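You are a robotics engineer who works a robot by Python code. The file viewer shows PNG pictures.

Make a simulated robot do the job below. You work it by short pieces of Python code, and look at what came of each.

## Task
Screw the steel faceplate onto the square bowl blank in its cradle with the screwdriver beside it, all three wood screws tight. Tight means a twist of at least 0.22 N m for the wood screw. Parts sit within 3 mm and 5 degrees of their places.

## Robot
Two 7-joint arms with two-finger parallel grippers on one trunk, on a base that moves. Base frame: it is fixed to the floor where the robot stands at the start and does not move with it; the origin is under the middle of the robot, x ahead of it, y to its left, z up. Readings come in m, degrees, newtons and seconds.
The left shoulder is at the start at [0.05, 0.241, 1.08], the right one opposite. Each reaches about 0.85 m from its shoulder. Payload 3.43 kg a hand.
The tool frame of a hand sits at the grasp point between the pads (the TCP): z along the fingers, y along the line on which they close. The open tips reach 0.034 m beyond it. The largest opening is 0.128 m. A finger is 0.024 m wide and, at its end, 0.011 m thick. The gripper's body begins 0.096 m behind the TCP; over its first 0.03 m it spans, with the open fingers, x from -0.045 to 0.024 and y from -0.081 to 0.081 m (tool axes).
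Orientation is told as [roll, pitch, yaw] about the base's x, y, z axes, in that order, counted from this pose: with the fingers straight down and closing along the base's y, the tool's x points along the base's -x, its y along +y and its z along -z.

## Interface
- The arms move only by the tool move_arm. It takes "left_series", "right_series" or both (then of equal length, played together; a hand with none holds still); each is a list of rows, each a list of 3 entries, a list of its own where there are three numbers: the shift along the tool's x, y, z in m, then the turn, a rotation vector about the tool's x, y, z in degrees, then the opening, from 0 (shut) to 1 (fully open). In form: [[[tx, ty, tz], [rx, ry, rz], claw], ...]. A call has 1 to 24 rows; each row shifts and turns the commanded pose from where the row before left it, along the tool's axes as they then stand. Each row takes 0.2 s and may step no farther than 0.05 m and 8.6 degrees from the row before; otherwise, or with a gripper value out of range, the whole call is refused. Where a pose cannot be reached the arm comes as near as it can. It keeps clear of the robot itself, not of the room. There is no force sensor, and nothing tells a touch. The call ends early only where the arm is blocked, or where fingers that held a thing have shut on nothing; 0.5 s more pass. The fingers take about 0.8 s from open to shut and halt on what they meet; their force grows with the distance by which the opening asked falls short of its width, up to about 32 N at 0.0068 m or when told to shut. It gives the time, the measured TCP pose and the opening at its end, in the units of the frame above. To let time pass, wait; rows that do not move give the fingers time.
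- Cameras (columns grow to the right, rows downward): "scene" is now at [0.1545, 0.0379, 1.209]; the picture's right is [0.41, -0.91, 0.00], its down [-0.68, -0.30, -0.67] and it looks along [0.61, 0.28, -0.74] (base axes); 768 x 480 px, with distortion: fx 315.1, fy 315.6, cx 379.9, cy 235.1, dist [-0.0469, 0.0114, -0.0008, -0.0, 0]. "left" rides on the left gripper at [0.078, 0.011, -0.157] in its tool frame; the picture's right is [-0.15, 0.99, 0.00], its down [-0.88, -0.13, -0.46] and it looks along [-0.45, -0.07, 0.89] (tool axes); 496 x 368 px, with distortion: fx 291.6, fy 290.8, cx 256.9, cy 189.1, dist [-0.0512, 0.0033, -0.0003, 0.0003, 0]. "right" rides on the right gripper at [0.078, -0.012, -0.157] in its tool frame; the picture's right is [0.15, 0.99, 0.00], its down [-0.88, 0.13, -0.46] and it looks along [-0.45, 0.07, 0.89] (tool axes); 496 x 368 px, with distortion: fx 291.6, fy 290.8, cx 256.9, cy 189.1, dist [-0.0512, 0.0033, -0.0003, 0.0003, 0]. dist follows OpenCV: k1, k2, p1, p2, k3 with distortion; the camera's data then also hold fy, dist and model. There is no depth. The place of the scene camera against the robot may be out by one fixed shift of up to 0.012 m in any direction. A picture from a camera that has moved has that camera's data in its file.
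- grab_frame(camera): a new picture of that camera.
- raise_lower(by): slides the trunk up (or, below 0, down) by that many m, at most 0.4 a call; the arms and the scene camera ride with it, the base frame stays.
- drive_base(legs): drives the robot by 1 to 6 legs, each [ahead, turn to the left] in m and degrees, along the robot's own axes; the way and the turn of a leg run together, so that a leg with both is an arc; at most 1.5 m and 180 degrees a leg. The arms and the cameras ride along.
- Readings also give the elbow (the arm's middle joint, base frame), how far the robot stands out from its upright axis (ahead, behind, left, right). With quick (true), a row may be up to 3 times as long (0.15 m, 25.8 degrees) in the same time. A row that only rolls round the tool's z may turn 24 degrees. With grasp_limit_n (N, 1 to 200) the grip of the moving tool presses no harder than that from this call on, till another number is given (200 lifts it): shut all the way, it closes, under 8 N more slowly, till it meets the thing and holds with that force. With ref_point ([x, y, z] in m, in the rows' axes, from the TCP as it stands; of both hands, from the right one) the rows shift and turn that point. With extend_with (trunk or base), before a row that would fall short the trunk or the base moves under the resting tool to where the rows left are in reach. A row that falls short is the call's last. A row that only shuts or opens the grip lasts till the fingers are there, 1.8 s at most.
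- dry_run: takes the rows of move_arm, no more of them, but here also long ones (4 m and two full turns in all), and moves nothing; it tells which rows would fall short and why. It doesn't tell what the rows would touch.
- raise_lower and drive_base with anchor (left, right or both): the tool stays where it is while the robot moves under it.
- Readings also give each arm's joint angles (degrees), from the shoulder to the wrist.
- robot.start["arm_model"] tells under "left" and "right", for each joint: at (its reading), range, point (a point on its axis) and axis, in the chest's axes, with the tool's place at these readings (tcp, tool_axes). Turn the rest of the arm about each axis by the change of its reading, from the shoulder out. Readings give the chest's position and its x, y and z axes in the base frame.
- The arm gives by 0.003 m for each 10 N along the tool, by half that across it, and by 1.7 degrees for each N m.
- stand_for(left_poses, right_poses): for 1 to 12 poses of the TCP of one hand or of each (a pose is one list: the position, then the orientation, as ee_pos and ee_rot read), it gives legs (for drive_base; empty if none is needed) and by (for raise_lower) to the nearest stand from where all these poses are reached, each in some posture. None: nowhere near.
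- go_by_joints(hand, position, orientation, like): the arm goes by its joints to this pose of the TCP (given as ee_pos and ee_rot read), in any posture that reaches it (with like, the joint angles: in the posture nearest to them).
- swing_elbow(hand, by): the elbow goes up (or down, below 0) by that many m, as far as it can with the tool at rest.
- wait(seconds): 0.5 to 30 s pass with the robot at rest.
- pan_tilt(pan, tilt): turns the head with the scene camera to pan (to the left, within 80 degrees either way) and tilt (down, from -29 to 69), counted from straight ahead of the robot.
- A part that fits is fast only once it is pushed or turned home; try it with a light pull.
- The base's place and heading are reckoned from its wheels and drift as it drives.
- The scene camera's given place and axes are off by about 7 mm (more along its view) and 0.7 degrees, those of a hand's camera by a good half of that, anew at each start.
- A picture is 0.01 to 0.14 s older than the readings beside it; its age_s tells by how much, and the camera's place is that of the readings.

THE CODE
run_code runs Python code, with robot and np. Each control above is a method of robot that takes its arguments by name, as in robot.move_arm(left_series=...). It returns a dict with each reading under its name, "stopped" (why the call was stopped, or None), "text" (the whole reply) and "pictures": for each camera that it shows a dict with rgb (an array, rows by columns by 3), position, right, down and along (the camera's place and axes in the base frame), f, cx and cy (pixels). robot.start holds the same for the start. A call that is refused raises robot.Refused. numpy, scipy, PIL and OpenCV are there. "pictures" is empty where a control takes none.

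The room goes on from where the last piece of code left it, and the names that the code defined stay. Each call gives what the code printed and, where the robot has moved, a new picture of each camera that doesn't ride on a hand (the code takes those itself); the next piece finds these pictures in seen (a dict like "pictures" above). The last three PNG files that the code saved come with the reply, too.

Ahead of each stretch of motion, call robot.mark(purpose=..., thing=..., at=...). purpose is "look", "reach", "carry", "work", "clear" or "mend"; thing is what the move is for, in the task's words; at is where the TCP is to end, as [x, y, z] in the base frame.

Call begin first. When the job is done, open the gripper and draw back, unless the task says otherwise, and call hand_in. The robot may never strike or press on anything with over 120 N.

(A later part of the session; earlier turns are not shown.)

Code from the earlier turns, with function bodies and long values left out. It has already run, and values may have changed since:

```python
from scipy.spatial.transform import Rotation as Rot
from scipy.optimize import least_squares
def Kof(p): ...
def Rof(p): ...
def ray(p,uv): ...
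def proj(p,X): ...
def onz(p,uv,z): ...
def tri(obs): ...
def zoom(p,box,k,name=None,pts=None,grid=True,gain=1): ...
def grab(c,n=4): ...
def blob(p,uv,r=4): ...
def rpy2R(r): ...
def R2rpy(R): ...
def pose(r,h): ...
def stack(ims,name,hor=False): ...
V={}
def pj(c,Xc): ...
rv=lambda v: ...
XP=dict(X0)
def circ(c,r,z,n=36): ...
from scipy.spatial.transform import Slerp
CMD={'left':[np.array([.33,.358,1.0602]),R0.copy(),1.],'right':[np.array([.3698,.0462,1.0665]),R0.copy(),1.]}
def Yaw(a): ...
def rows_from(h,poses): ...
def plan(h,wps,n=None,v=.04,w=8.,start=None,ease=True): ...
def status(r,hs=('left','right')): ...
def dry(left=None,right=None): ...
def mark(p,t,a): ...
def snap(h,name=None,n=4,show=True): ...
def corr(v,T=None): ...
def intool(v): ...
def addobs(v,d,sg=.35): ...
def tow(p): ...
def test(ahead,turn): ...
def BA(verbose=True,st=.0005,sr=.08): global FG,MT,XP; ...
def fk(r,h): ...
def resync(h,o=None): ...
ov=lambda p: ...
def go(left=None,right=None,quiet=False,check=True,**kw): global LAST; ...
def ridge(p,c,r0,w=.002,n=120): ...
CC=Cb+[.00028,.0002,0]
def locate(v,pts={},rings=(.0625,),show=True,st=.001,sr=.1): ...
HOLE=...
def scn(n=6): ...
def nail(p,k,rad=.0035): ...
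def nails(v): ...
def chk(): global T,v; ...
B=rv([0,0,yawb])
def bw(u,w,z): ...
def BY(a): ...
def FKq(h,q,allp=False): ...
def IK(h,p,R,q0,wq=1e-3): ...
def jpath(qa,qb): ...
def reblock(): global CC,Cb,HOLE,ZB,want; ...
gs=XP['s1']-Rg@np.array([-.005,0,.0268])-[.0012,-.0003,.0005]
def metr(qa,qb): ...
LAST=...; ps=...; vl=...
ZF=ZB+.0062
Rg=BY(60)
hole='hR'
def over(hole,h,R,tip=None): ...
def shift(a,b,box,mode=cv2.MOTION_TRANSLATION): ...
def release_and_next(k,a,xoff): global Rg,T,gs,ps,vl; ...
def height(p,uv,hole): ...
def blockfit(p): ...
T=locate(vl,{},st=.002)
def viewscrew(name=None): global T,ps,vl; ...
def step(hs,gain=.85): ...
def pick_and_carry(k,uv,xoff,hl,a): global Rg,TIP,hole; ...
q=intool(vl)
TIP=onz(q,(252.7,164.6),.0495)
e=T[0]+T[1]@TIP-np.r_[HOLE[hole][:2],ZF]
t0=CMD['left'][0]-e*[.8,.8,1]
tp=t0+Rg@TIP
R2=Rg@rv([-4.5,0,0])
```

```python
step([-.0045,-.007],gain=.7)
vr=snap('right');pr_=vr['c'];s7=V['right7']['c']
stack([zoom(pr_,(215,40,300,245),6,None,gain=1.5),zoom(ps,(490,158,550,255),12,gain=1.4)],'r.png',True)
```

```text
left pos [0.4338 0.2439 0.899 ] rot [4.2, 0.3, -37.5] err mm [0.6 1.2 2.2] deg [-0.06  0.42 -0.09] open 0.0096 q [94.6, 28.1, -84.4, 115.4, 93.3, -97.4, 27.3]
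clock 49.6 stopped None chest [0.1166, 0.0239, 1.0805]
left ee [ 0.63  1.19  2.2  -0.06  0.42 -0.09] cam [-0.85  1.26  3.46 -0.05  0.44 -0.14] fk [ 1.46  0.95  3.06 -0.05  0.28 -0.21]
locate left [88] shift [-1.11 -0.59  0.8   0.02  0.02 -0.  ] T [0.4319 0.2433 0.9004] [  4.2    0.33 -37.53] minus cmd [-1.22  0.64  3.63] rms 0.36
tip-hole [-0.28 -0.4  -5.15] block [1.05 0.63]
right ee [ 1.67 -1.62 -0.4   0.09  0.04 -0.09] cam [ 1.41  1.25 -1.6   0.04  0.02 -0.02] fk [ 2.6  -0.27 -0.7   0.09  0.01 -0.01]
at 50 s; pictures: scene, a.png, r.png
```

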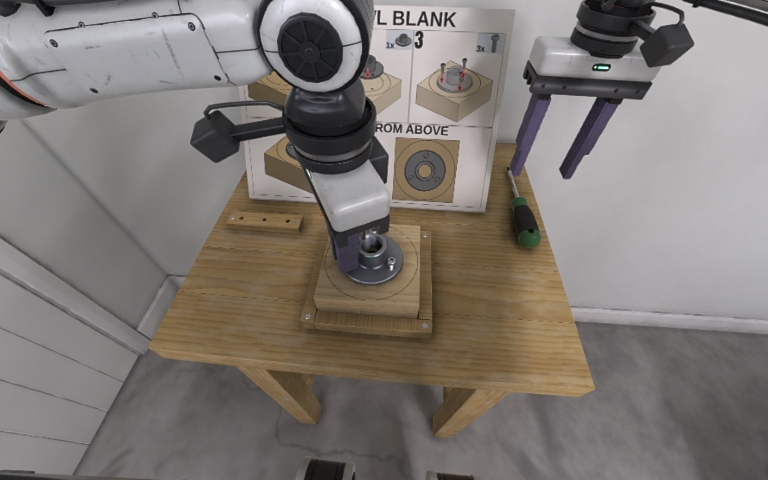

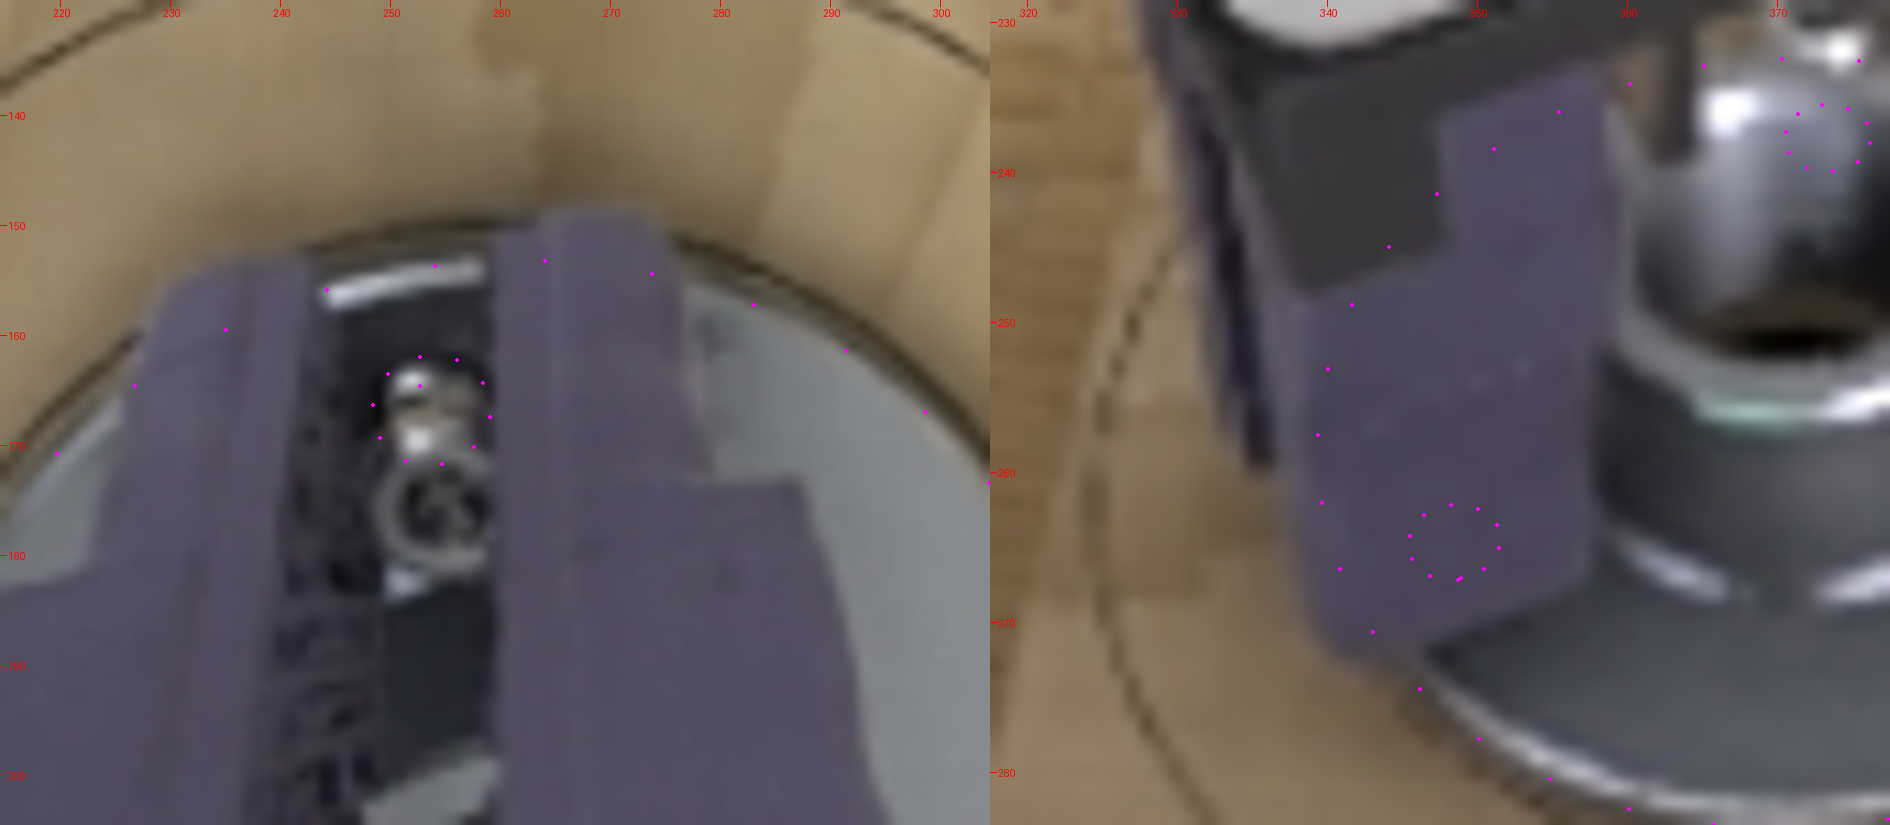

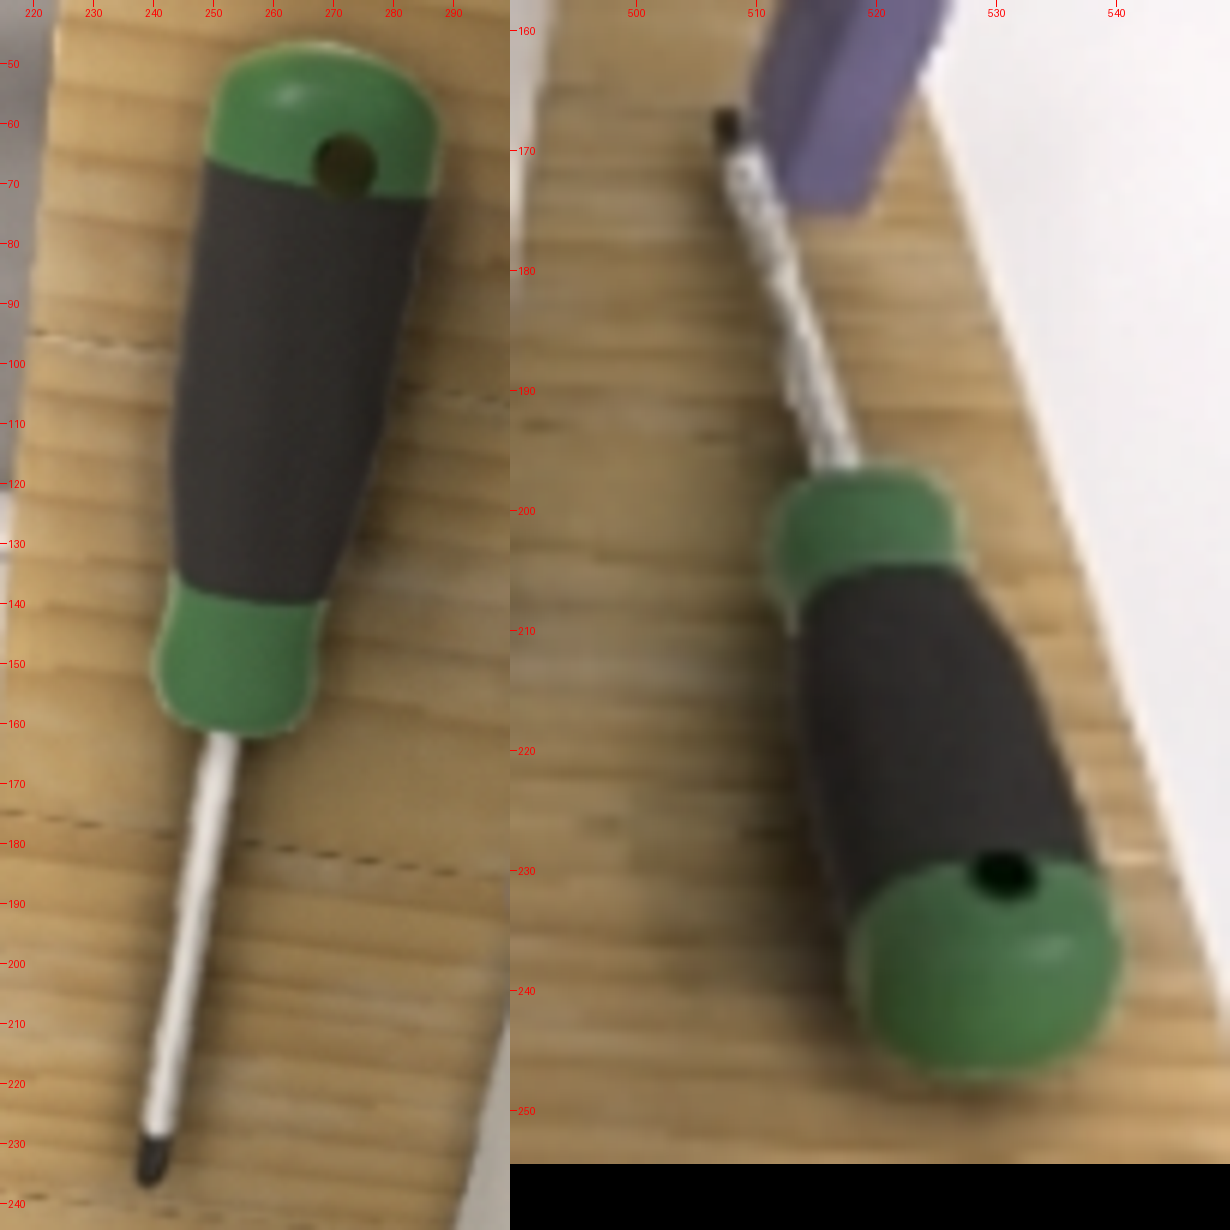

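```python
X,e=tri([(s7,np.array((238.9,237.3))),(ps,np.array((507.4,166.7)))]);print('tip',X@B,e);tip0=X
X,e=tri([(s7,np.array((240.2,229))),(ps,np.array((508.7,170.3)))]);print('black',X@B,e)
for z in(.8155,):
    for nm,uv in dict(butt=(267.5,46.5),tip=(238.9,237.3),sh=(251.3,162)).items(): print(nm,onz(s7,uv,z)@B)
    for a,b in[((249.5,57),(287.7,62)),((248.3,66),(286.3,72)),((245,92),(281.5,97)),((243,108),(278,113)),((242.6,118),(275,122)),((243,126),(272,130)),((243,135),(268.7,139.5)),((239.5,150),(267,153.5)),((243,158),(263,161))]:
        A,Bb=onz(s7,a,z),onz(s7,b,z);print(((A+Bb)/2@B).round(4),np.linalg.norm(A-Bb).round(4))
print('edge',onz(s7,(215,140),.8)@B,'board',onz(s7,(316,140),.8)@B)
```

```text
tip [ 0.7903 -0.2131  0.8042] [array([0.2, 0.3]), array([0.1, 0.2])]
black [ 0.7775 -0.2131  0.8055] [array([0.2, 0.3]), array([0.1, 0.2])]
butt [ 0.5854 -0.2136  0.8155]
tip [ 0.7815 -0.2138  0.8155]
sh [ 0.6895 -0.2126  0.8155]
[ 0.5951 -0.211   0.8155] 0.0325
[ 0.6028 -0.2108  0.8155] 0.0329
[ 0.6243 -0.2109  0.8155] 0.0326
[ 0.6386 -0.2112  0.8155] 0.032
[ 0.6474 -0.2115  0.8155] 0.03
[ 0.655  -0.2115  0.8155] 0.0272
[ 0.664  -0.2118  0.8155] 0.0246
[ 0.6786 -0.2121  0.8155] 0.0267
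[ 0.6866 -0.2113  0.8155] 0.0198
edge [ 0.6773 -0.2511  0.8   ] board [ 0.6627 -0.1509  0.8   ]
at 50 s; pictures: none, as the robot has not moved
```

```python
release_and_next(None,0,0)
def RHor(a,down=0): return B@rv([0,0,a])@rv([0,down,0])@np.array([[0,0,1],[0,-1,0],[1,0,0.]]).T
gR=bw(.668,-.2118,.8372)-[.001,-.0003,-.0005]
Rh=RHor(70);print(np.linalg.det(Rh))
AX=np.r_[HOLE['hR'][:2],0]+bw(0,-.005,0)
hoR=AX+[0,0,1.02]-Rh@[0,0,.0245];hoL=AX+[0,0,1.08]
preL=hoL+B@rv([0,0,70])@[.07,0,0]
pl=plan('left',[(preL,BY(70),.45)]);print(len(pl));dry(left=pl)
dry(left=plan('left',[(preL,BY(70),.45),(hoL,BY(70),.45)]))
print(IK('left',hoL,BY(70),LAST['left_joint angles']),IK('left',np.r_[HOLE['hF'][:2],1.06],BY(70),LAST['left_joint angles']))
pr=plan('right',[(gR,BY(0),.4),(gR+[0,0,.05],BY(0),0),(hoR,Rh,0)]);print(len(pr));dry(right=pr[:24])
for q0 in([60,30,-60,100,-60,60,-100],[30,30,0,100,-160,60,-50],[30,30,0,100,20,-60,-100]): print(IK('right',hoR,Rh,q0))
print(LAST['right_joint angles'])
```

```text
0.9999999999999992
18
every row is in reach
every row is in reach
(array([126.8,  15.1, -91.6,  89.4, 125.7, -98. , 146.5]), np.float64(0.0)) (array([ 119.7,   18.6,  -89.9,   85.9,  117.7, -101.1,  140.1]), np.float64(0.0))
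22
every row is in reach
(array([  15.2,   31.9,  -19.7,  139.5, -104.5,   45.1,  -18.5]), np.float64(0.01))
(array([  10. ,   13.9,   -9.9,  139.5, -107.1,   63.5,  -24.9]), np.float64(0.0))
(array([  61.6,   63.2,  -74.5,  139.5,   19.1,   -5. , -125. ]), np.float64(0.01))
[100.6, 31.2, -91.5, 75.9, -82.1, 96.0, -135.1]
at 51 s; pictures: scene
```

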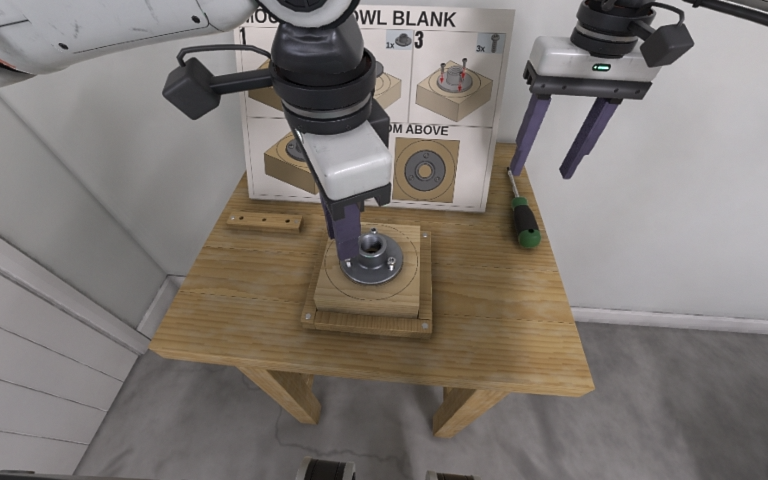

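```python
Rh=RHor(85)
hoR=AX+[0,0,1.02]-Rh@[0,0,.0245];preL=hoL+B@rv([0,0,85])@[.075,0,0]
def board_d(p):
    u,w,z=p@B;n=np.array([-.264,.155])/np.hypot(.264,.155);d=(u-.663)*n[0]+(z-.8)*n[1]
    return np.hypot(d,max(0,-.151-w))
pc=plan('right',[(gR+[0,0,.035],BY(0),0),(hoR,Rh,0)],start=[gR,BY(0),0])
for p,R,o in pc:
    tp=p+R@[-.123,0,.03];print((p@B).round(3),(tp@B).round(3),round(board_d(tp),3),round(min(board_d(p+R@[x,y,-.1]) for x in(-.045,.024) for y in(-.081,.081)),3))
mark('reach','screwdriver',gR)
pl=plan('left',[(preL,BY(85),.42)]);pr=plan('right',[(gR+[0,0,.012],BY(0),.36)],n=len(pl))
r=go(left=pl,right=pr)
vr=snap('right');vl=snap('left');ps=scn()
zoom(vr['c'],(150,0,370,300),4,'r.png',proj(vr['c'],[bw(.668,-.2118,.8125),bw(.6,-.211,.8155),tip0]),gain=1.4)
c=proj(vl['c'],CC);stack([zoom(vl['c'],(c[0]-40,c[1]-40,c[0]+40,c[1]+40),11,None,gain=1.2),zoom(ps,(330,215,415,295),11,None,None,gain=1.3)],'a.png',True)
```

```text
[ 0.667 -0.211  0.862] [ 0.79  -0.211  0.832] 0.111 0.039
[ 0.667 -0.211  0.884] [ 0.788 -0.215  0.848] 0.106 0.044
[ 0.665 -0.209  0.901] [ 0.783 -0.22   0.856] 0.102 0.044
[ 0.662 -0.206  0.917] [ 0.776 -0.222  0.862] 0.097 0.045
[ 0.658 -0.201  0.931] [ 0.765 -0.221  0.867] 0.089 0.048
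[ 0.652 -0.195  0.945] [ 0.753 -0.218  0.872] 0.079 0.054
[ 0.645 -0.188  0.957] [ 0.738 -0.212  0.875] 0.067 0.06
[ 0.637 -0.179  0.969] [ 0.722 -0.204  0.878] 0.054 0.067
[ 0.627 -0.169  0.979] [ 0.703 -0.192  0.881] 0.042 0.074
[ 0.616 -0.157  0.988] [ 0.683 -0.178  0.883] 0.037 0.081
[ 0.604 -0.144  0.996] [ 0.662 -0.162  0.885] 0.045 0.088
[ 0.59  -0.13   1.003] [ 0.639 -0.143  0.886] 0.065 0.096
[ 0.575 -0.114  1.009] [ 0.614 -0.121  0.888] 0.087 0.104
[ 0.559 -0.097  1.013] [ 0.589 -0.097  0.89 ] 0.109 0.115
[ 0.542 -0.079  1.017] [ 0.563 -0.071  0.892] 0.133 0.128
[ 0.523 -0.059  1.019] [ 0.536 -0.043  0.894] 0.157 0.143
[ 0.504 -0.038  1.02 ] [ 0.509 -0.013  0.896] 0.181 0.163
[ 0.494 -0.028  1.02 ] [0.497 0.001 0.897] 0.192 0.172
left pos [0.4363 0.2595 1.0794] rot [0.0, -0.2, 107.5] err mm [-1.   1.1 -0.6] deg [ 0.19  0.06 -0.09] open 0.0527 q [128.8, 27.5, -95.0, 96.6, 125.7, -99.1, 155.6]
right pos [0.6983 0.0587 0.8499] rot [0.1, 0.1, 22.7] err mm [ 1.2 -2.6  0.2] deg [0.05 0.13 0.11] open 0.0468 q [93.1, 31.6, -94.2, 76.3, -86.7, 88.2, -135.5]
clock 55.3 stopped None chest [0.1169, 0.024, 1.081]
right ee [ 1.19 -2.63  0.2   0.05  0.13  0.11] cam [ 2.32 -0.51 -0.64 -0.08  0.07 -0.04] fk [ 2.   -2.31 -0.05 -0.02  0.14 -0.06]
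left ee [-1.01  1.08 -0.6   0.19  0.06 -0.09] cam [-0.78 -0.15 -0.5   0.25 -0.01 -0.07] fk [ 0.3   1.44 -0.16  0.18  0.07  0.07]
at 55 s; pictures: scene, r.png, a.png
```

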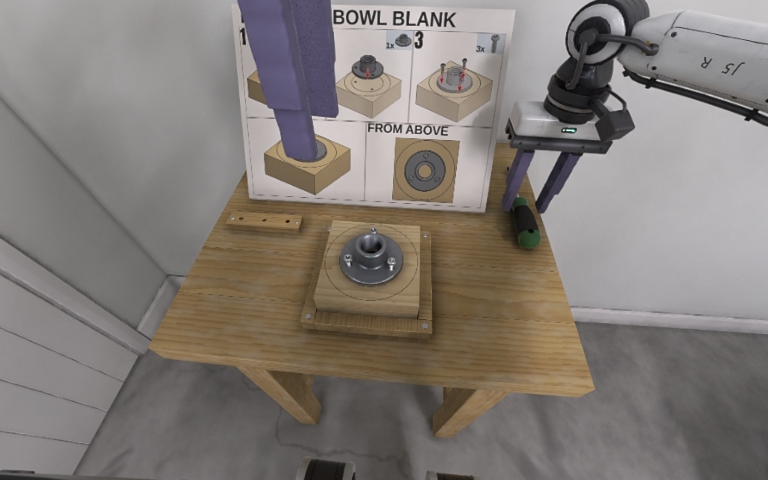

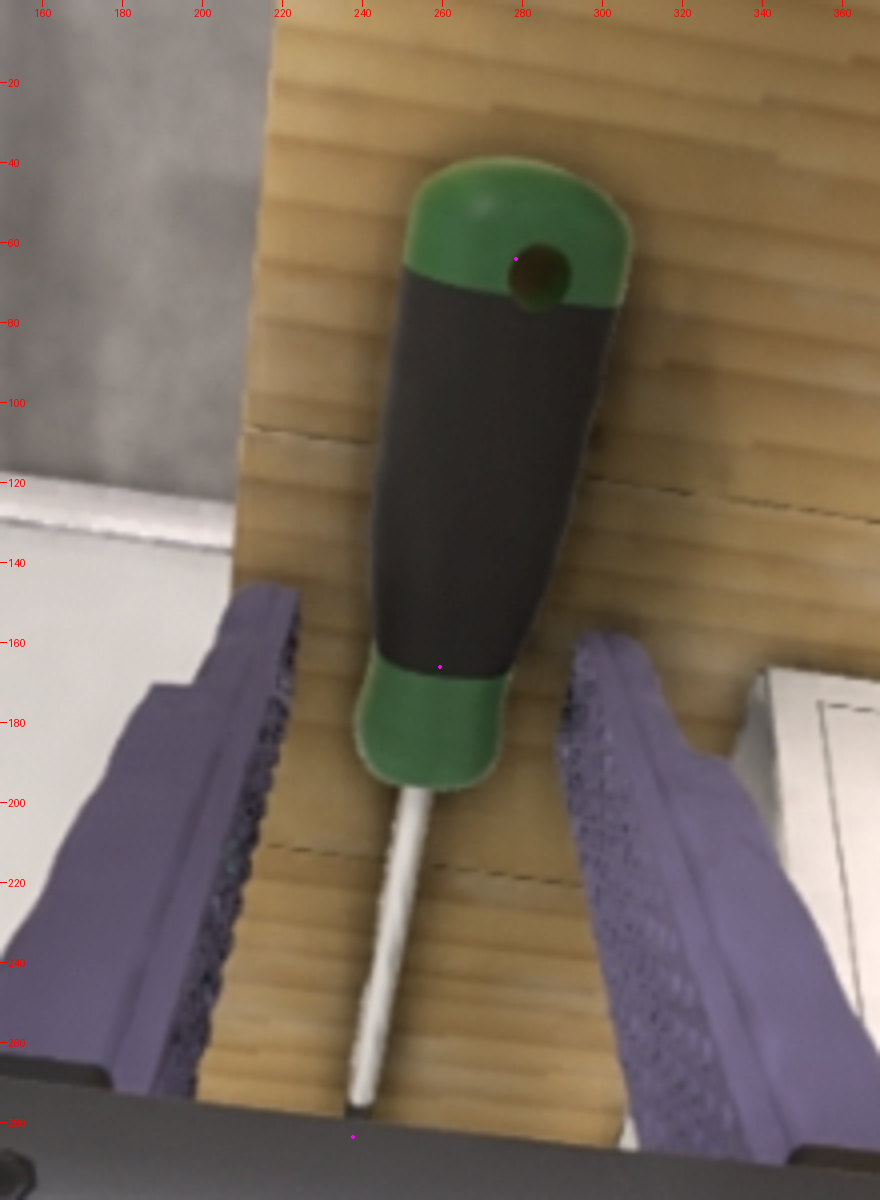

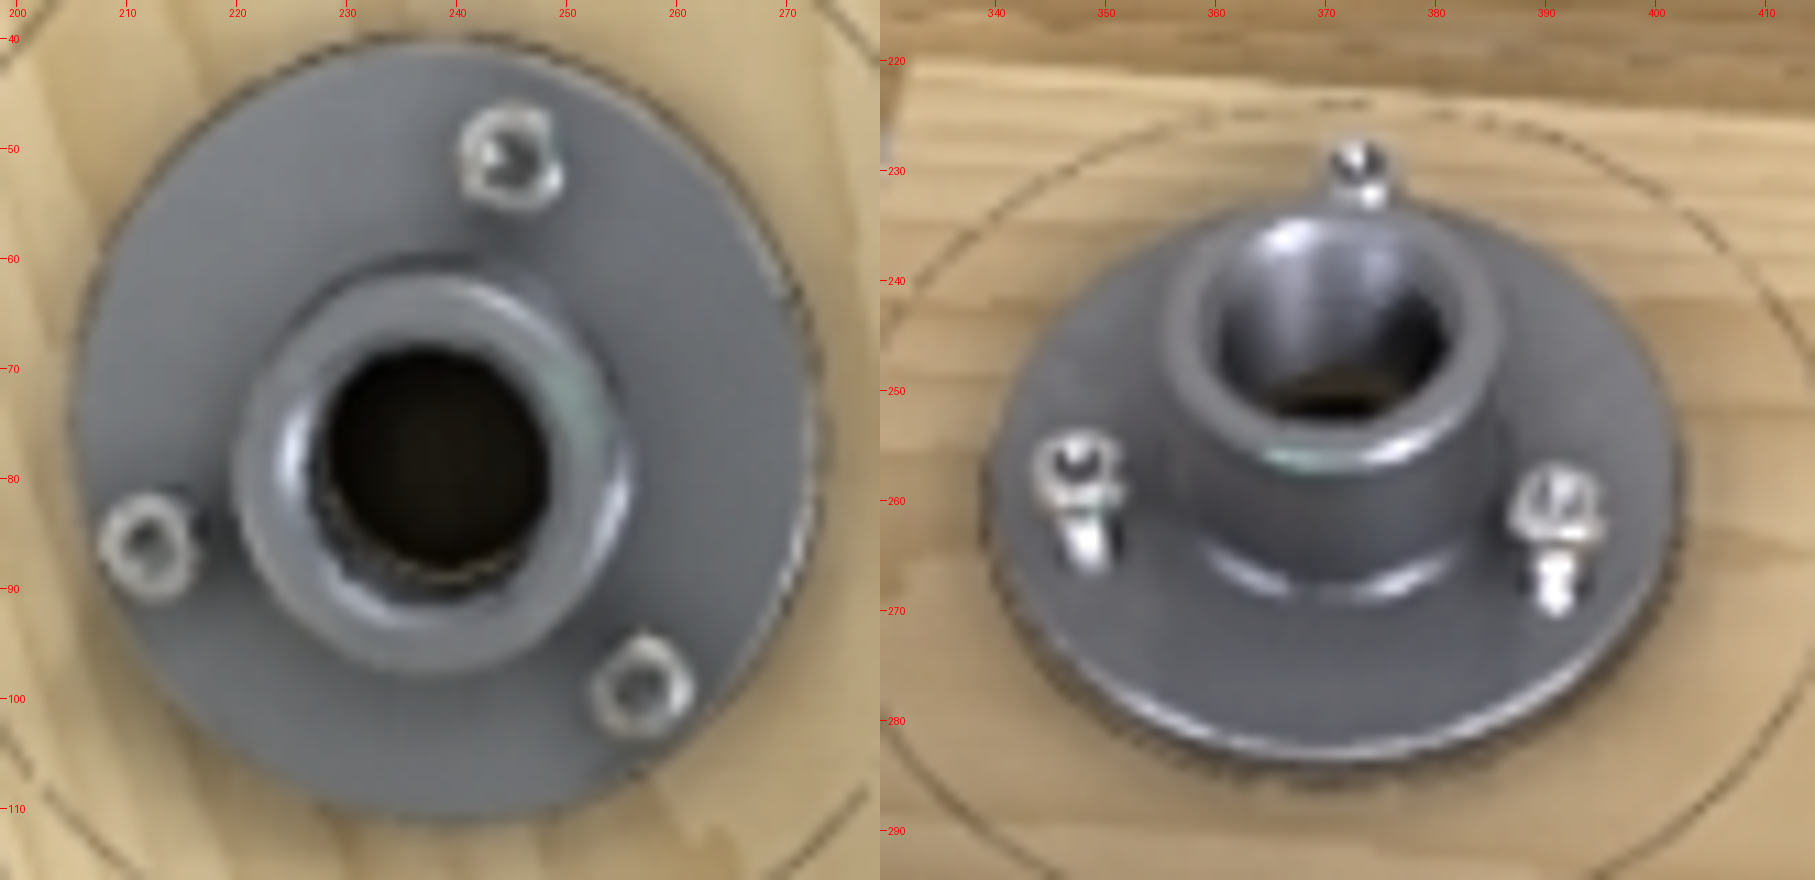

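```python
def locscene(ps):
    v=dict(cam='scene',t=V['scene1']['T'][0],R=V['scene1']['T'][1],pic=ps);locate(v,{},st=.0015,sr=.02,show=False);return v['c']
locate(vl,{},st=.002);pq=locscene(ps)
for k,a,b in[('hR',(245,50.8),(391,260.2)),('hL',(256.8,98.9),(347.4,256.8)),('hF',(211.8,86.2),(372.8,229.8))]:
    X,e=tri([(vl['c'],np.array(a)),(pq,np.array(b))]);print(k,((X-np.r_[HOLE[k][:2],ZF])@B*1e3).round(1),e)
gR=gR+bw(0,.0006,0)
r=go(right=[(gR+[0,0,.004],BY(0),.34),(gR,BY(0),.32),(gR,BY(0),0)])
vg=snap('right');GRASP=(vg['t'].copy(),vg['R'].copy())
hoR=AX+[0,0,1.024]-Rh@[0,0,.0245]
mark('carry','screwdriver',hoR)
r=go(right=[(gR+[0,0,.012],BY(0),0),(gR+bw(-.005,0,.035),BY(0),0)])
vr=snap('right');ps=scn()
stack([zoom(vg['c'],(190,20,330,290),4,gain=1.4),zoom(vr['c'],(190,20,330,290),4,gain=1.4),zoom(ps,(490,130,570,255),8,gain=1.4)],'r.png',True)
```

```text
locate left [93] shift [-0.27 -0.37  2.55  0.    0.   -0.  ] T [0.4361 0.2585 1.082 ] [ -0.04  -0.22 107.51] minus cmd [-1.17  0.1   2.  ] rms 0.51
hR [-0.  -0.4 15.9] [array([0.1, 0.2]), array([0.2, 0. ])]
hL [-0.2 -0.2 16.6] [array([0. , 0.1]), array([0.1, 0. ])]
hF [ 0.9  0.1 15.1] [array([0.1, 0.2]), array([0.2, 0. ])]
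right pos [0.6979 0.0596 0.8374] rot [0.2, -0.1, 22.6] err mm [ 1.  -2.3 -0.3] deg [ 0.22 -0.02  0.01] open 0.0278 q [91.9, 31.8, -94.5, 77.0, -87.7, 86.7, -135.0]
clock 56.6 stopped None chest [0.1169, 0.0241, 1.081]
right ee [ 1.02 -2.28 -0.3   0.22 -0.02  0.01] cam [ 0.28 -0.85 -0.15  0.12 -0.23 -0.08] fk [ 1.02 -1.85 -0.31  0.21 -0.16 -0.03]
right pos [0.6936 0.0571 0.8727] rot [0.1, -0.2, 22.7] err mm [ 1.3 -2.9  0. ] deg [ 0.17 -0.15  0.11] open 0.0278 q [95.0, 32.5, -93.0, 78.4, -85.9, 90.4, -134.3]
clock 57.5 stopped None chest [0.1171, 0.0241, 1.081]
right ee [ 1.34 -2.86  0.    0.17 -0.15  0.11] cam [ 0.71 -2.07 -1.21  0.01 -0.24 -0.03] fk [ 1.18 -2.43 -0.9   0.1  -0.13 -0.  ]
at 57 s; pictures: scene, r.png
```

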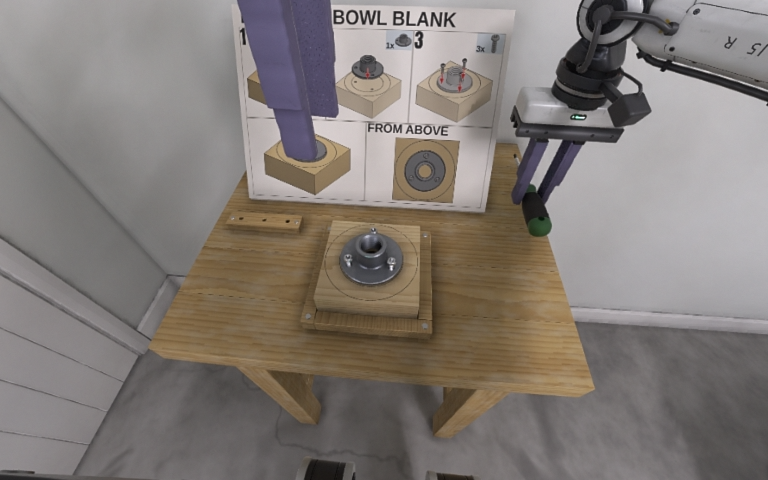

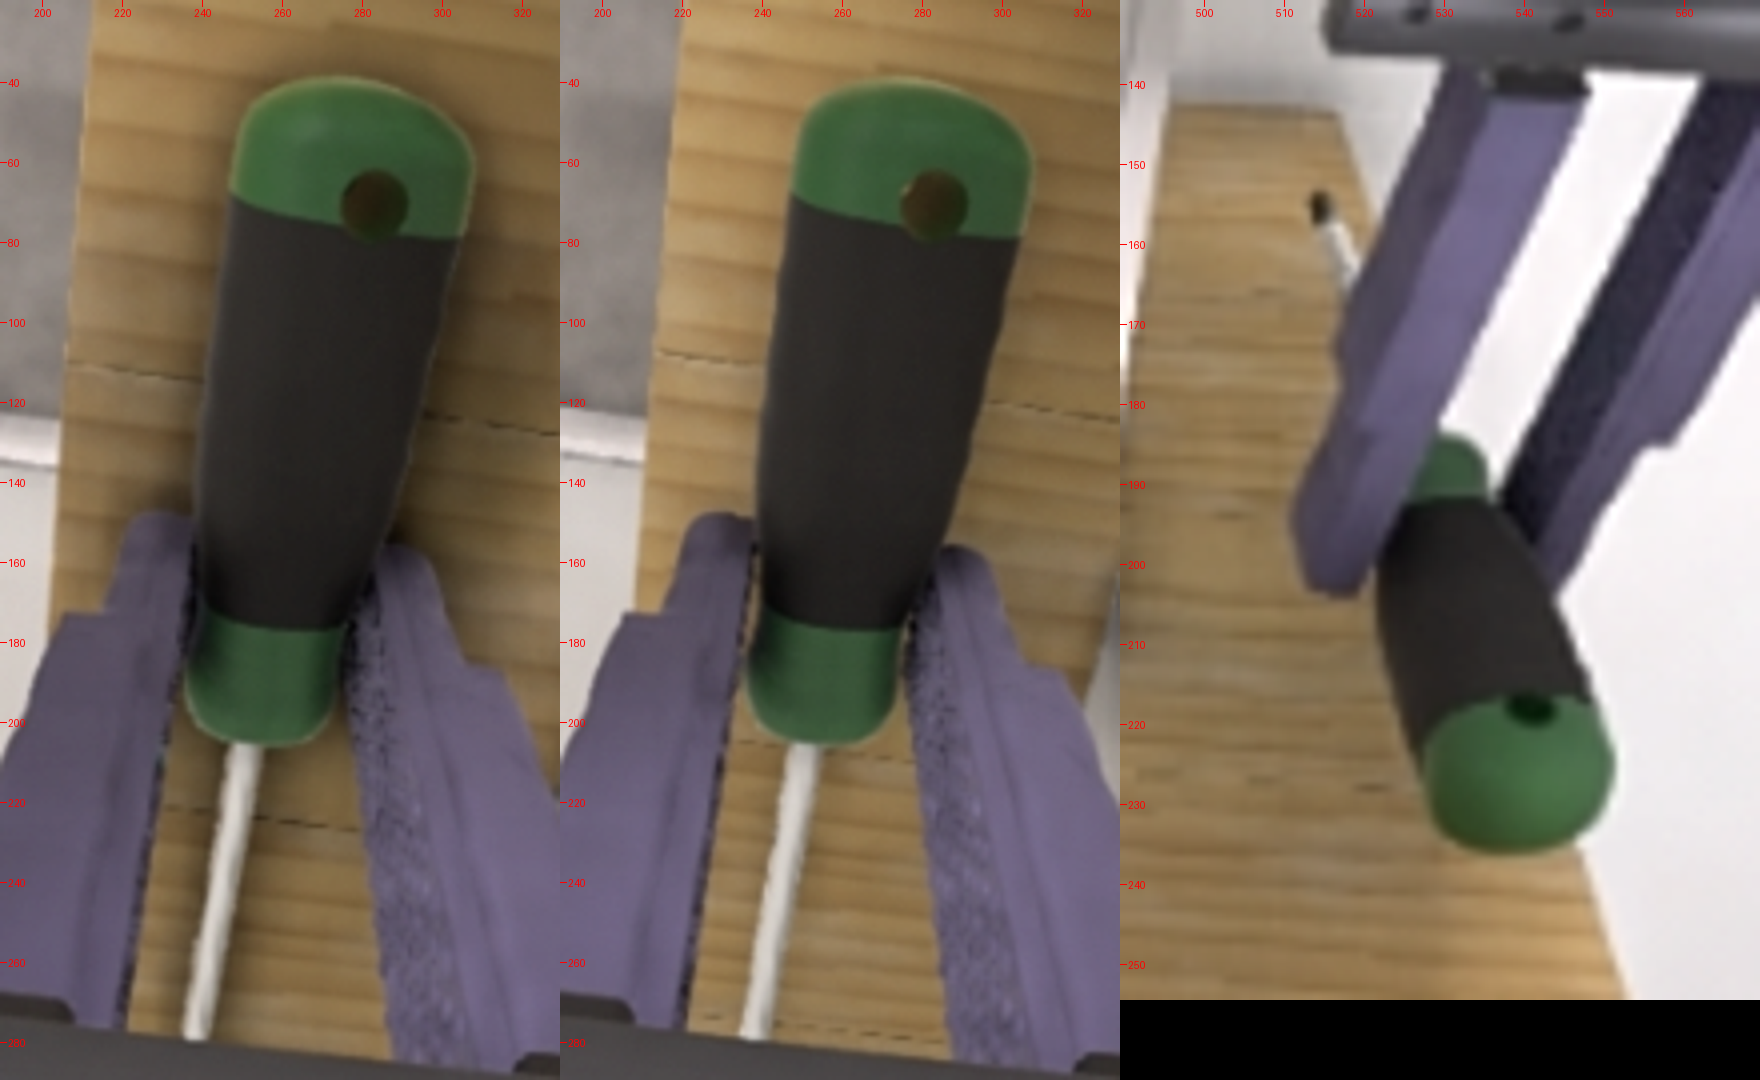

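```python
Rh=RHor(85,2.5);hoR=AX+[0,0,1.024]-Rh@[0,0,.0245]
pc=plan('right',[(bw(.62,-.2,.935),Slerp([0,1],Rot.from_matrix([BY(0),Rh]))(.25).as_matrix(),0),(hoR,Rh,0)])
for p,R,o in pc[::2]:
    tp=p+R@[-.123,0,.03];print((p@B).round(3),(tp@B).round(3),round(board_d(tp),3))
r=go(right=pc)
vr=snap('right');vl=snap('left');ps=scn()
stack([zoom(ps,(330,0,500,300),4,gain=1.3),zoom(vl['c'],(170,0,320,200),6,gain=1.2)],'a.png',True);zoom(vr['c'],(0,0,496,300),3,'r.png',gain=1.3)
```

```text
[ 0.656 -0.21   0.882] [ 0.778 -0.214  0.848] 0.098
[ 0.636 -0.206  0.916] [ 0.749 -0.222  0.863] 0.083
[ 0.614 -0.197  0.941] [ 0.715 -0.221  0.869] 0.071
[ 0.592 -0.182  0.962] [ 0.678 -0.209  0.873] 0.063
[ 0.571 -0.161  0.981] [ 0.639 -0.185  0.877] 0.069
[ 0.55  -0.134  0.998] [ 0.599 -0.15   0.883] 0.097
[ 0.53  -0.1    1.012] [ 0.56  -0.104  0.889] 0.134
[ 0.509 -0.06   1.021] [ 0.522 -0.049  0.896] 0.17
[ 0.494 -0.028  1.025] [ 0.497 -0.004  0.901] 0.195
right pos [0.467  0.163  1.0233] rot [-3.3, 87.4, -76.1] err mm [-0.4 -0.6 -1.8] deg [-0.14  0.11 -0.39] open 0.0278 q [68.3, 60.7, -75.0, 126.8, -25.8, 21.1, -74.7]
clock 61.3 stopped None chest [0.1169, 0.024, 1.08]
right ee [-0.37 -0.59 -1.77 -0.14  0.11 -0.39] cam [ 0.22 -0.19 -0.76 -0.17  0.2  -0.24] fk [-0.21 -0.31 -1.5  -0.14  0.22 -0.31]
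left ee [-1.01  1.18 -0.6   0.22 -0.04 -0.09] cam [-0.79 -0.06 -0.43  0.24 -0.07 -0.09] fk [ 0.4   1.52  0.17  0.2  -0.05 -0.  ]
at 61 s; pictures: scene, a.png, r.png
```

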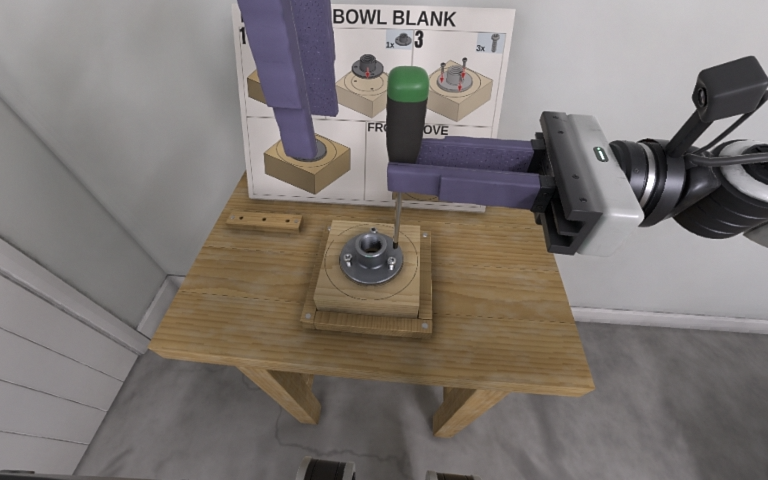

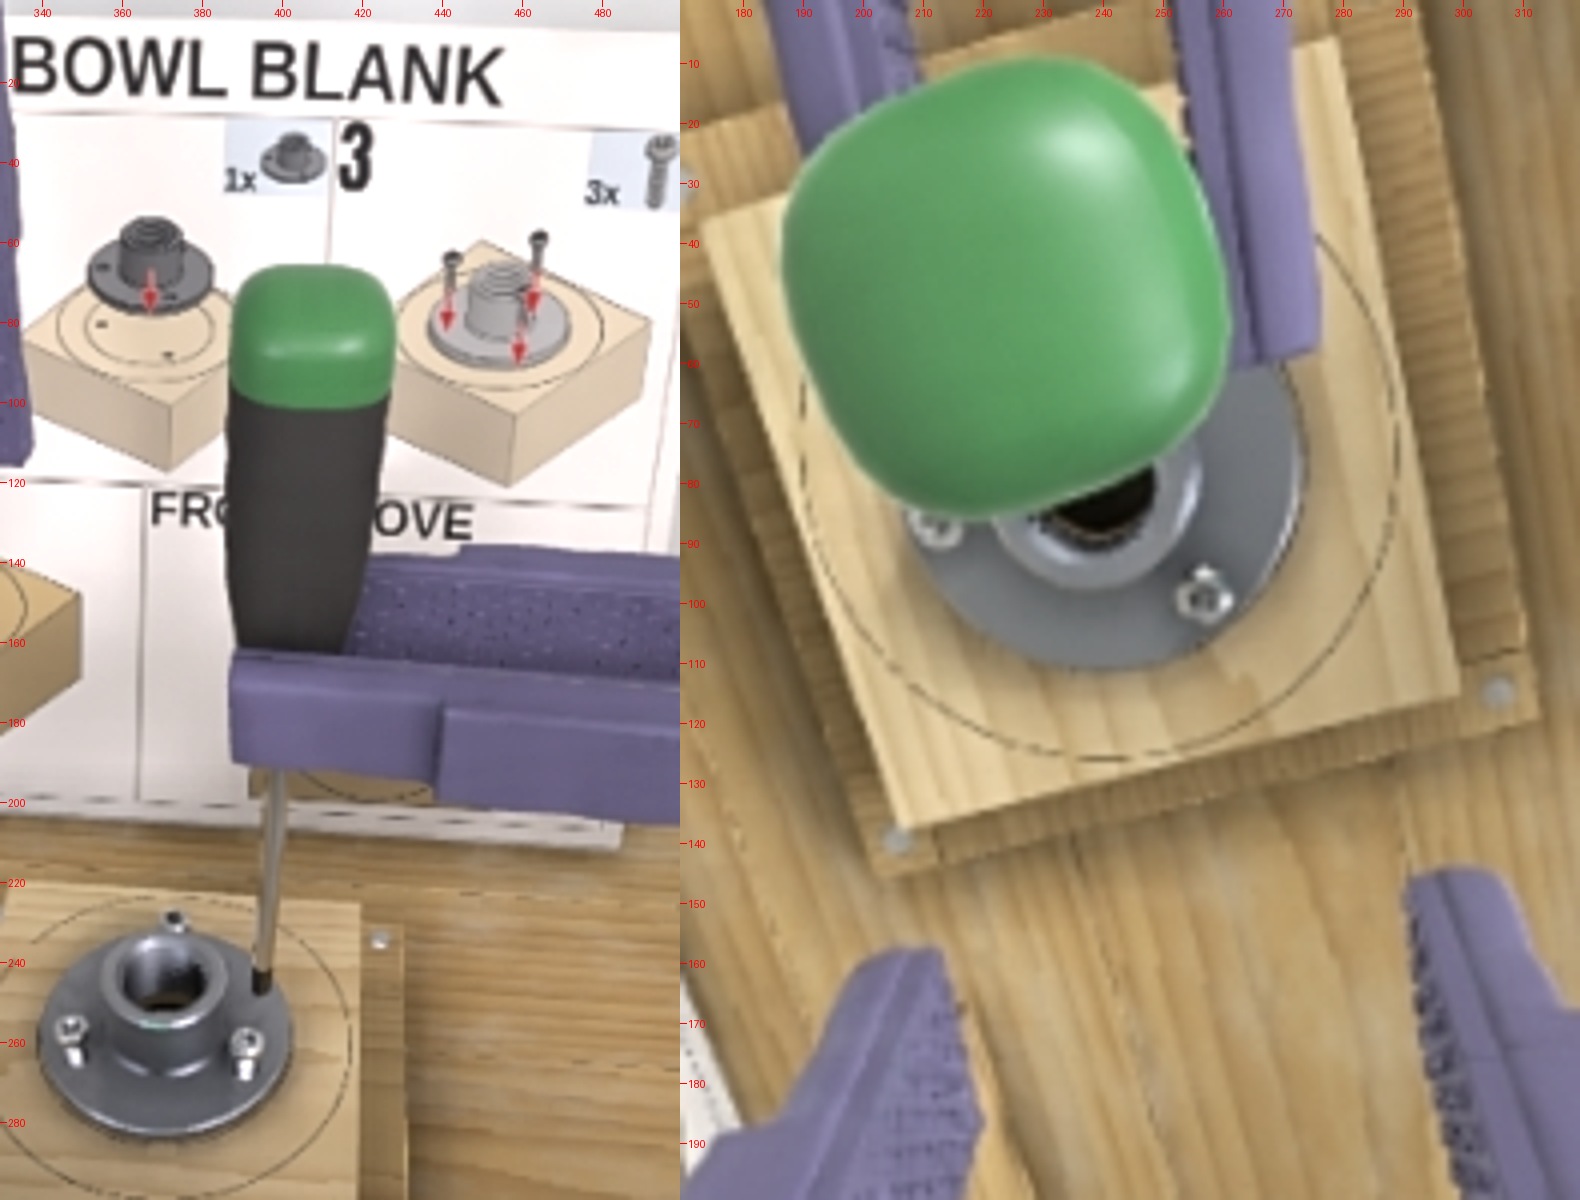

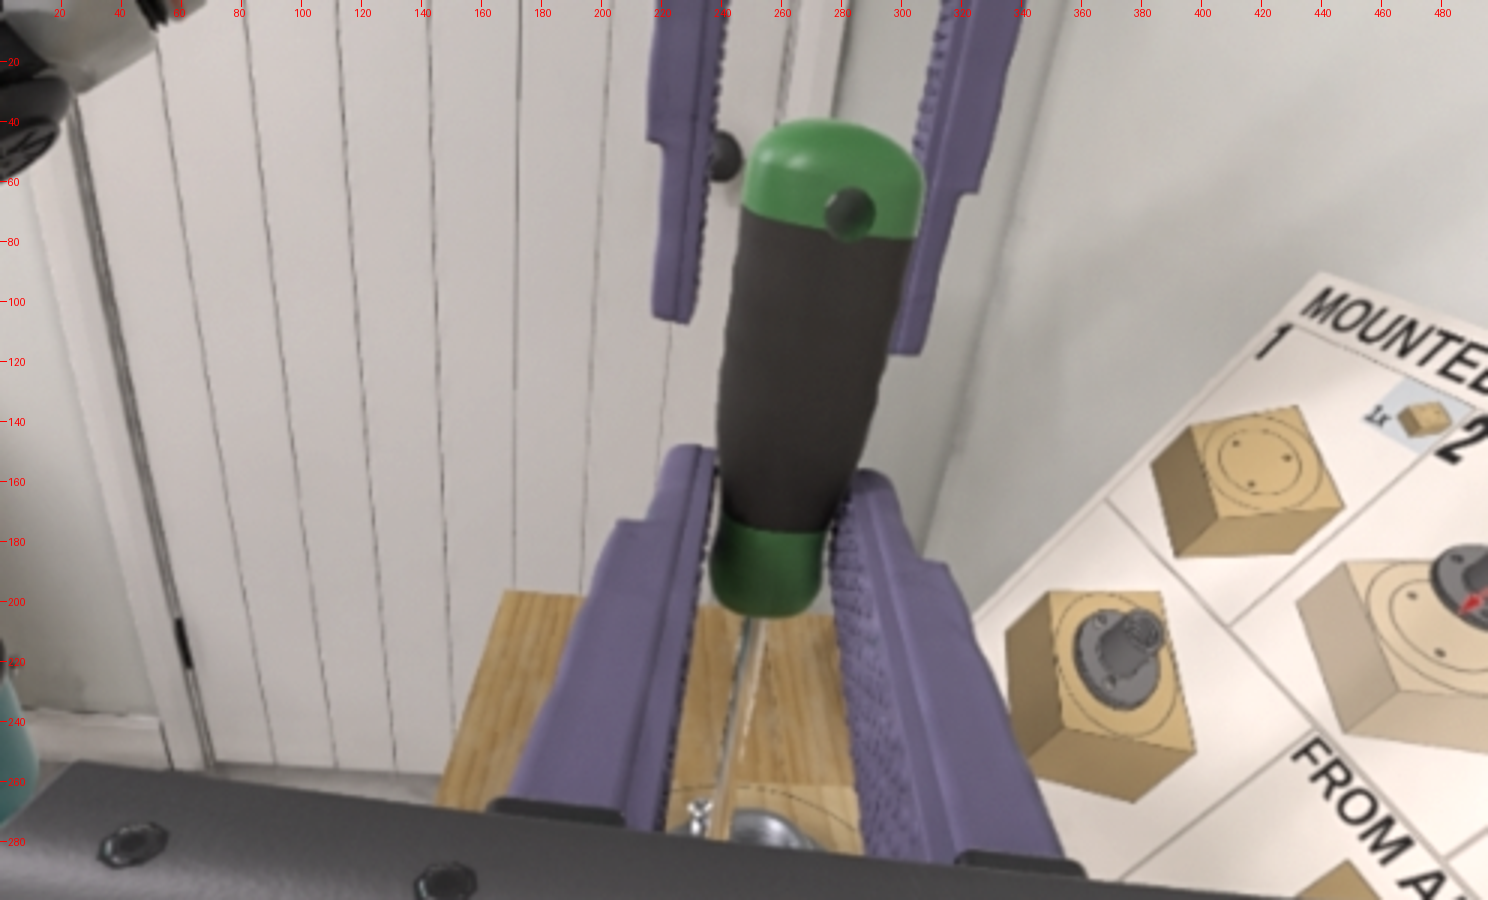

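```python
def edgemid(p,row,xl,xr,w=3):
    a=p['rgb'][row-1:row+2].astype(float).mean(0);g=np.linalg.norm(np.diff(a,axis=0),axis=1);o=[]
    for x in(xl,xr):
        x=int(round(x));i=x-w+np.argmax(g[x-w:x+w]);m=g[i-1:i+2]**2;o.append((m*(np.arange(i-1,i+2)+.5)).sum()/m.sum())
    return np.array([np.mean(o),row]),o[1]-o[0]
pq=locscene(ps)
CS=[edgemid(pq,*a) for a in[(84,387,428),(106,386.5,426.5),(114,386,425.5),(140,386,422)]]
CR=[edgemid(vr['c'],*a) for a in[(125,240,294),(135,239,292),(145,238.5,288)]]
print(CS,CR)
stack([zoom(pq,(375,185,415,275),10,gain=1.3),zoom(vr['c'],(220,195,270,285),10,gain=1.3)],'a.png',True)
```

```text
[(array([407.8114,  84.    ]), np.float64(41.700481413017656)), (array([405.8263, 106.    ]), np.float64(40.143383819495455)), (array([405.7975, 114.    ]), np.float64(38.932264134457)), (array([403.6101, 140.    ]), np.float64(35.58973977520856))] [(array([266.336, 125.   ]), np.float64(54.04624764072565)), (array([265.0253, 135.    ]), np.float64(52.95614001464733)), (array([263.4759, 145.    ]), np.float64(50.094938311989296))]
at 61 s; pictures: a.png
```

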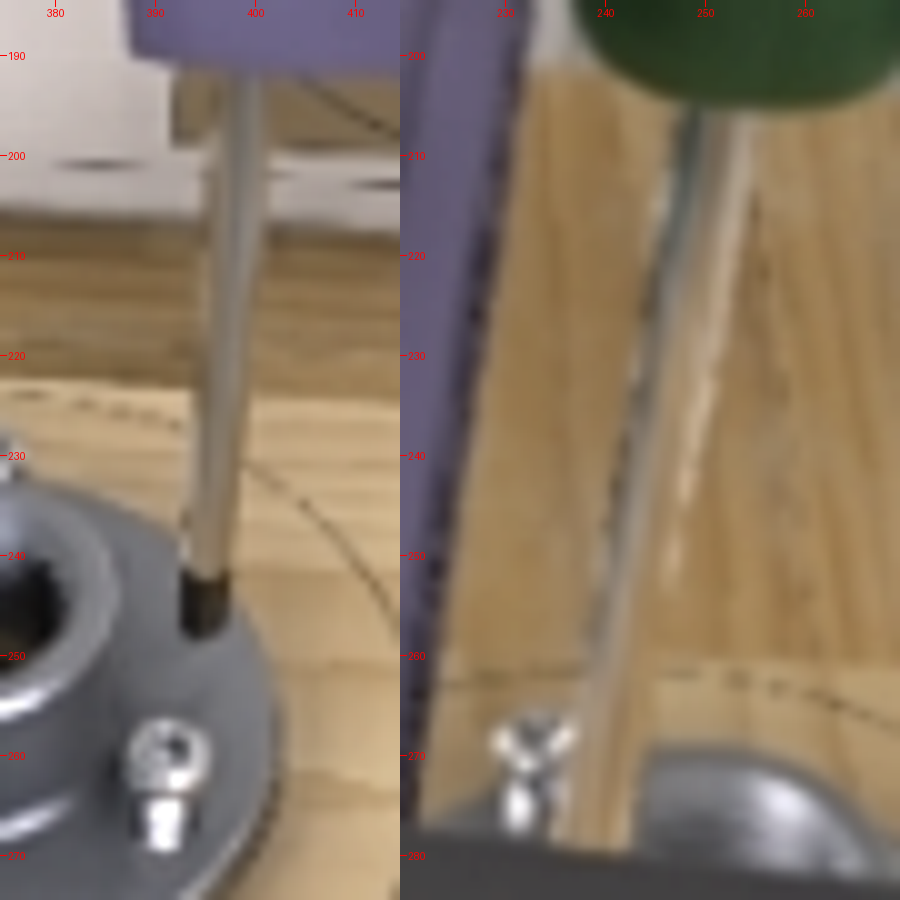

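```python
def fitline(sets,z0=1.08):
    def f(x):
        p0=np.array([x[0]*1e-3,x[1]*1e-3,z0]);d=np.array([x[2],x[3],-1]);r=[]
        for p,U in sets:
            for u in U:
                o,e=ray(p,u);n=np.cross(d,e);r.append((p0-o)@n/np.linalg.norm(n)*1e3)
        return r
    so=least_squares(f,[460,190,0,0]);x=so.x;d=np.array([x[2],x[3],-1]);return np.array([x[0]*1e-3,x[1]*1e-3,z0]),d/np.linalg.norm(d),so.fun.round(2)
US=[c[0] for c in CS]+[(397.8,205),(394.9,245)]
UR=[c[0] for c in CR]+[edgemid(vg['c'],*a)[0] for a in[(90,245,303),(105,243,299),(215,245.5,254),(240,241.5,249),(270,237,243.5)]]
print(UR)
p0,d0,e=fitline([(pq,US),(vr['c'],UR)]);print(p0@B,d0@B,e,hoL@B)
def along(p,uv):
    o,e=ray(p,uv);A=np.c_[d0,-e];k=np.linalg.lstsq(A,o-p0,rcond=None)[0];return p0+k[0]*d0
print('tip',along(pq,(394.6,247.6))@B,'butt',along(vr['c'],(277,40.5))@B,along(pq,(408.3,75))@B)
print('left cam butt',onz(vl['c'],(223.7,47.3),1.098)@B,(p0-d0*.018)@B)
locate(vl,{},st=.002);print(vl['t']@B,vl['T'][0]@B)
op=LAST['left_opening']/2+.0007
W=np.array([[sx*.0115,sy*op,.0339] for sx in(-1,1) for sy in(-1,1)])@vl['R'].T+vl['t']
stack([zoom(pq,(270,100,350,175),10,None,proj(pq,W)),zoom(vr['c'],(210,85,320,135),9,None,proj(vr['c'],W))],'a.png',True)
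```

```text
[array([266.336, 125.   ]), array([265.0253, 135.    ]), array([263.4759, 145.    ]), array([272.7496,  90.    ]), array([270.5858, 105.    ]), array([249.8531, 215.    ]), array([245.7156, 240.    ]), array([239.7548, 270.    ])]
[ 0.4971 -0.0064  1.08  ] [-0.0133  0.0188 -0.9997] [ 0.06  0.23 -0.25 -0.19  0.29 -0.13  0.21 -0.11 -0.3   0.23 -0.11  0.15 -0.2   0.13] [ 0.4965 -0.0041  1.08  ]
tip [ 0.4947 -0.003   0.8999] butt [ 0.4974 -0.0068  1.1034] [ 0.4973 -0.0067  1.0988]
left cam butt [ 0.4953 -0.0066  1.098 ] [ 0.4973 -0.0067  1.098 ]
locate left [57] shift [-0.34 -0.48  2.83 -0.01 -0.   -0.  ] T [0.4361 0.2585 1.0823] [ -0.12  -0.2  107.5 ] minus cmd [-1.24  0.08  2.31] rms 0.56
[0.5024 0.0715 1.0795] [0.5019 0.0712 1.0823]
at 61 s; pictures: a.png
```

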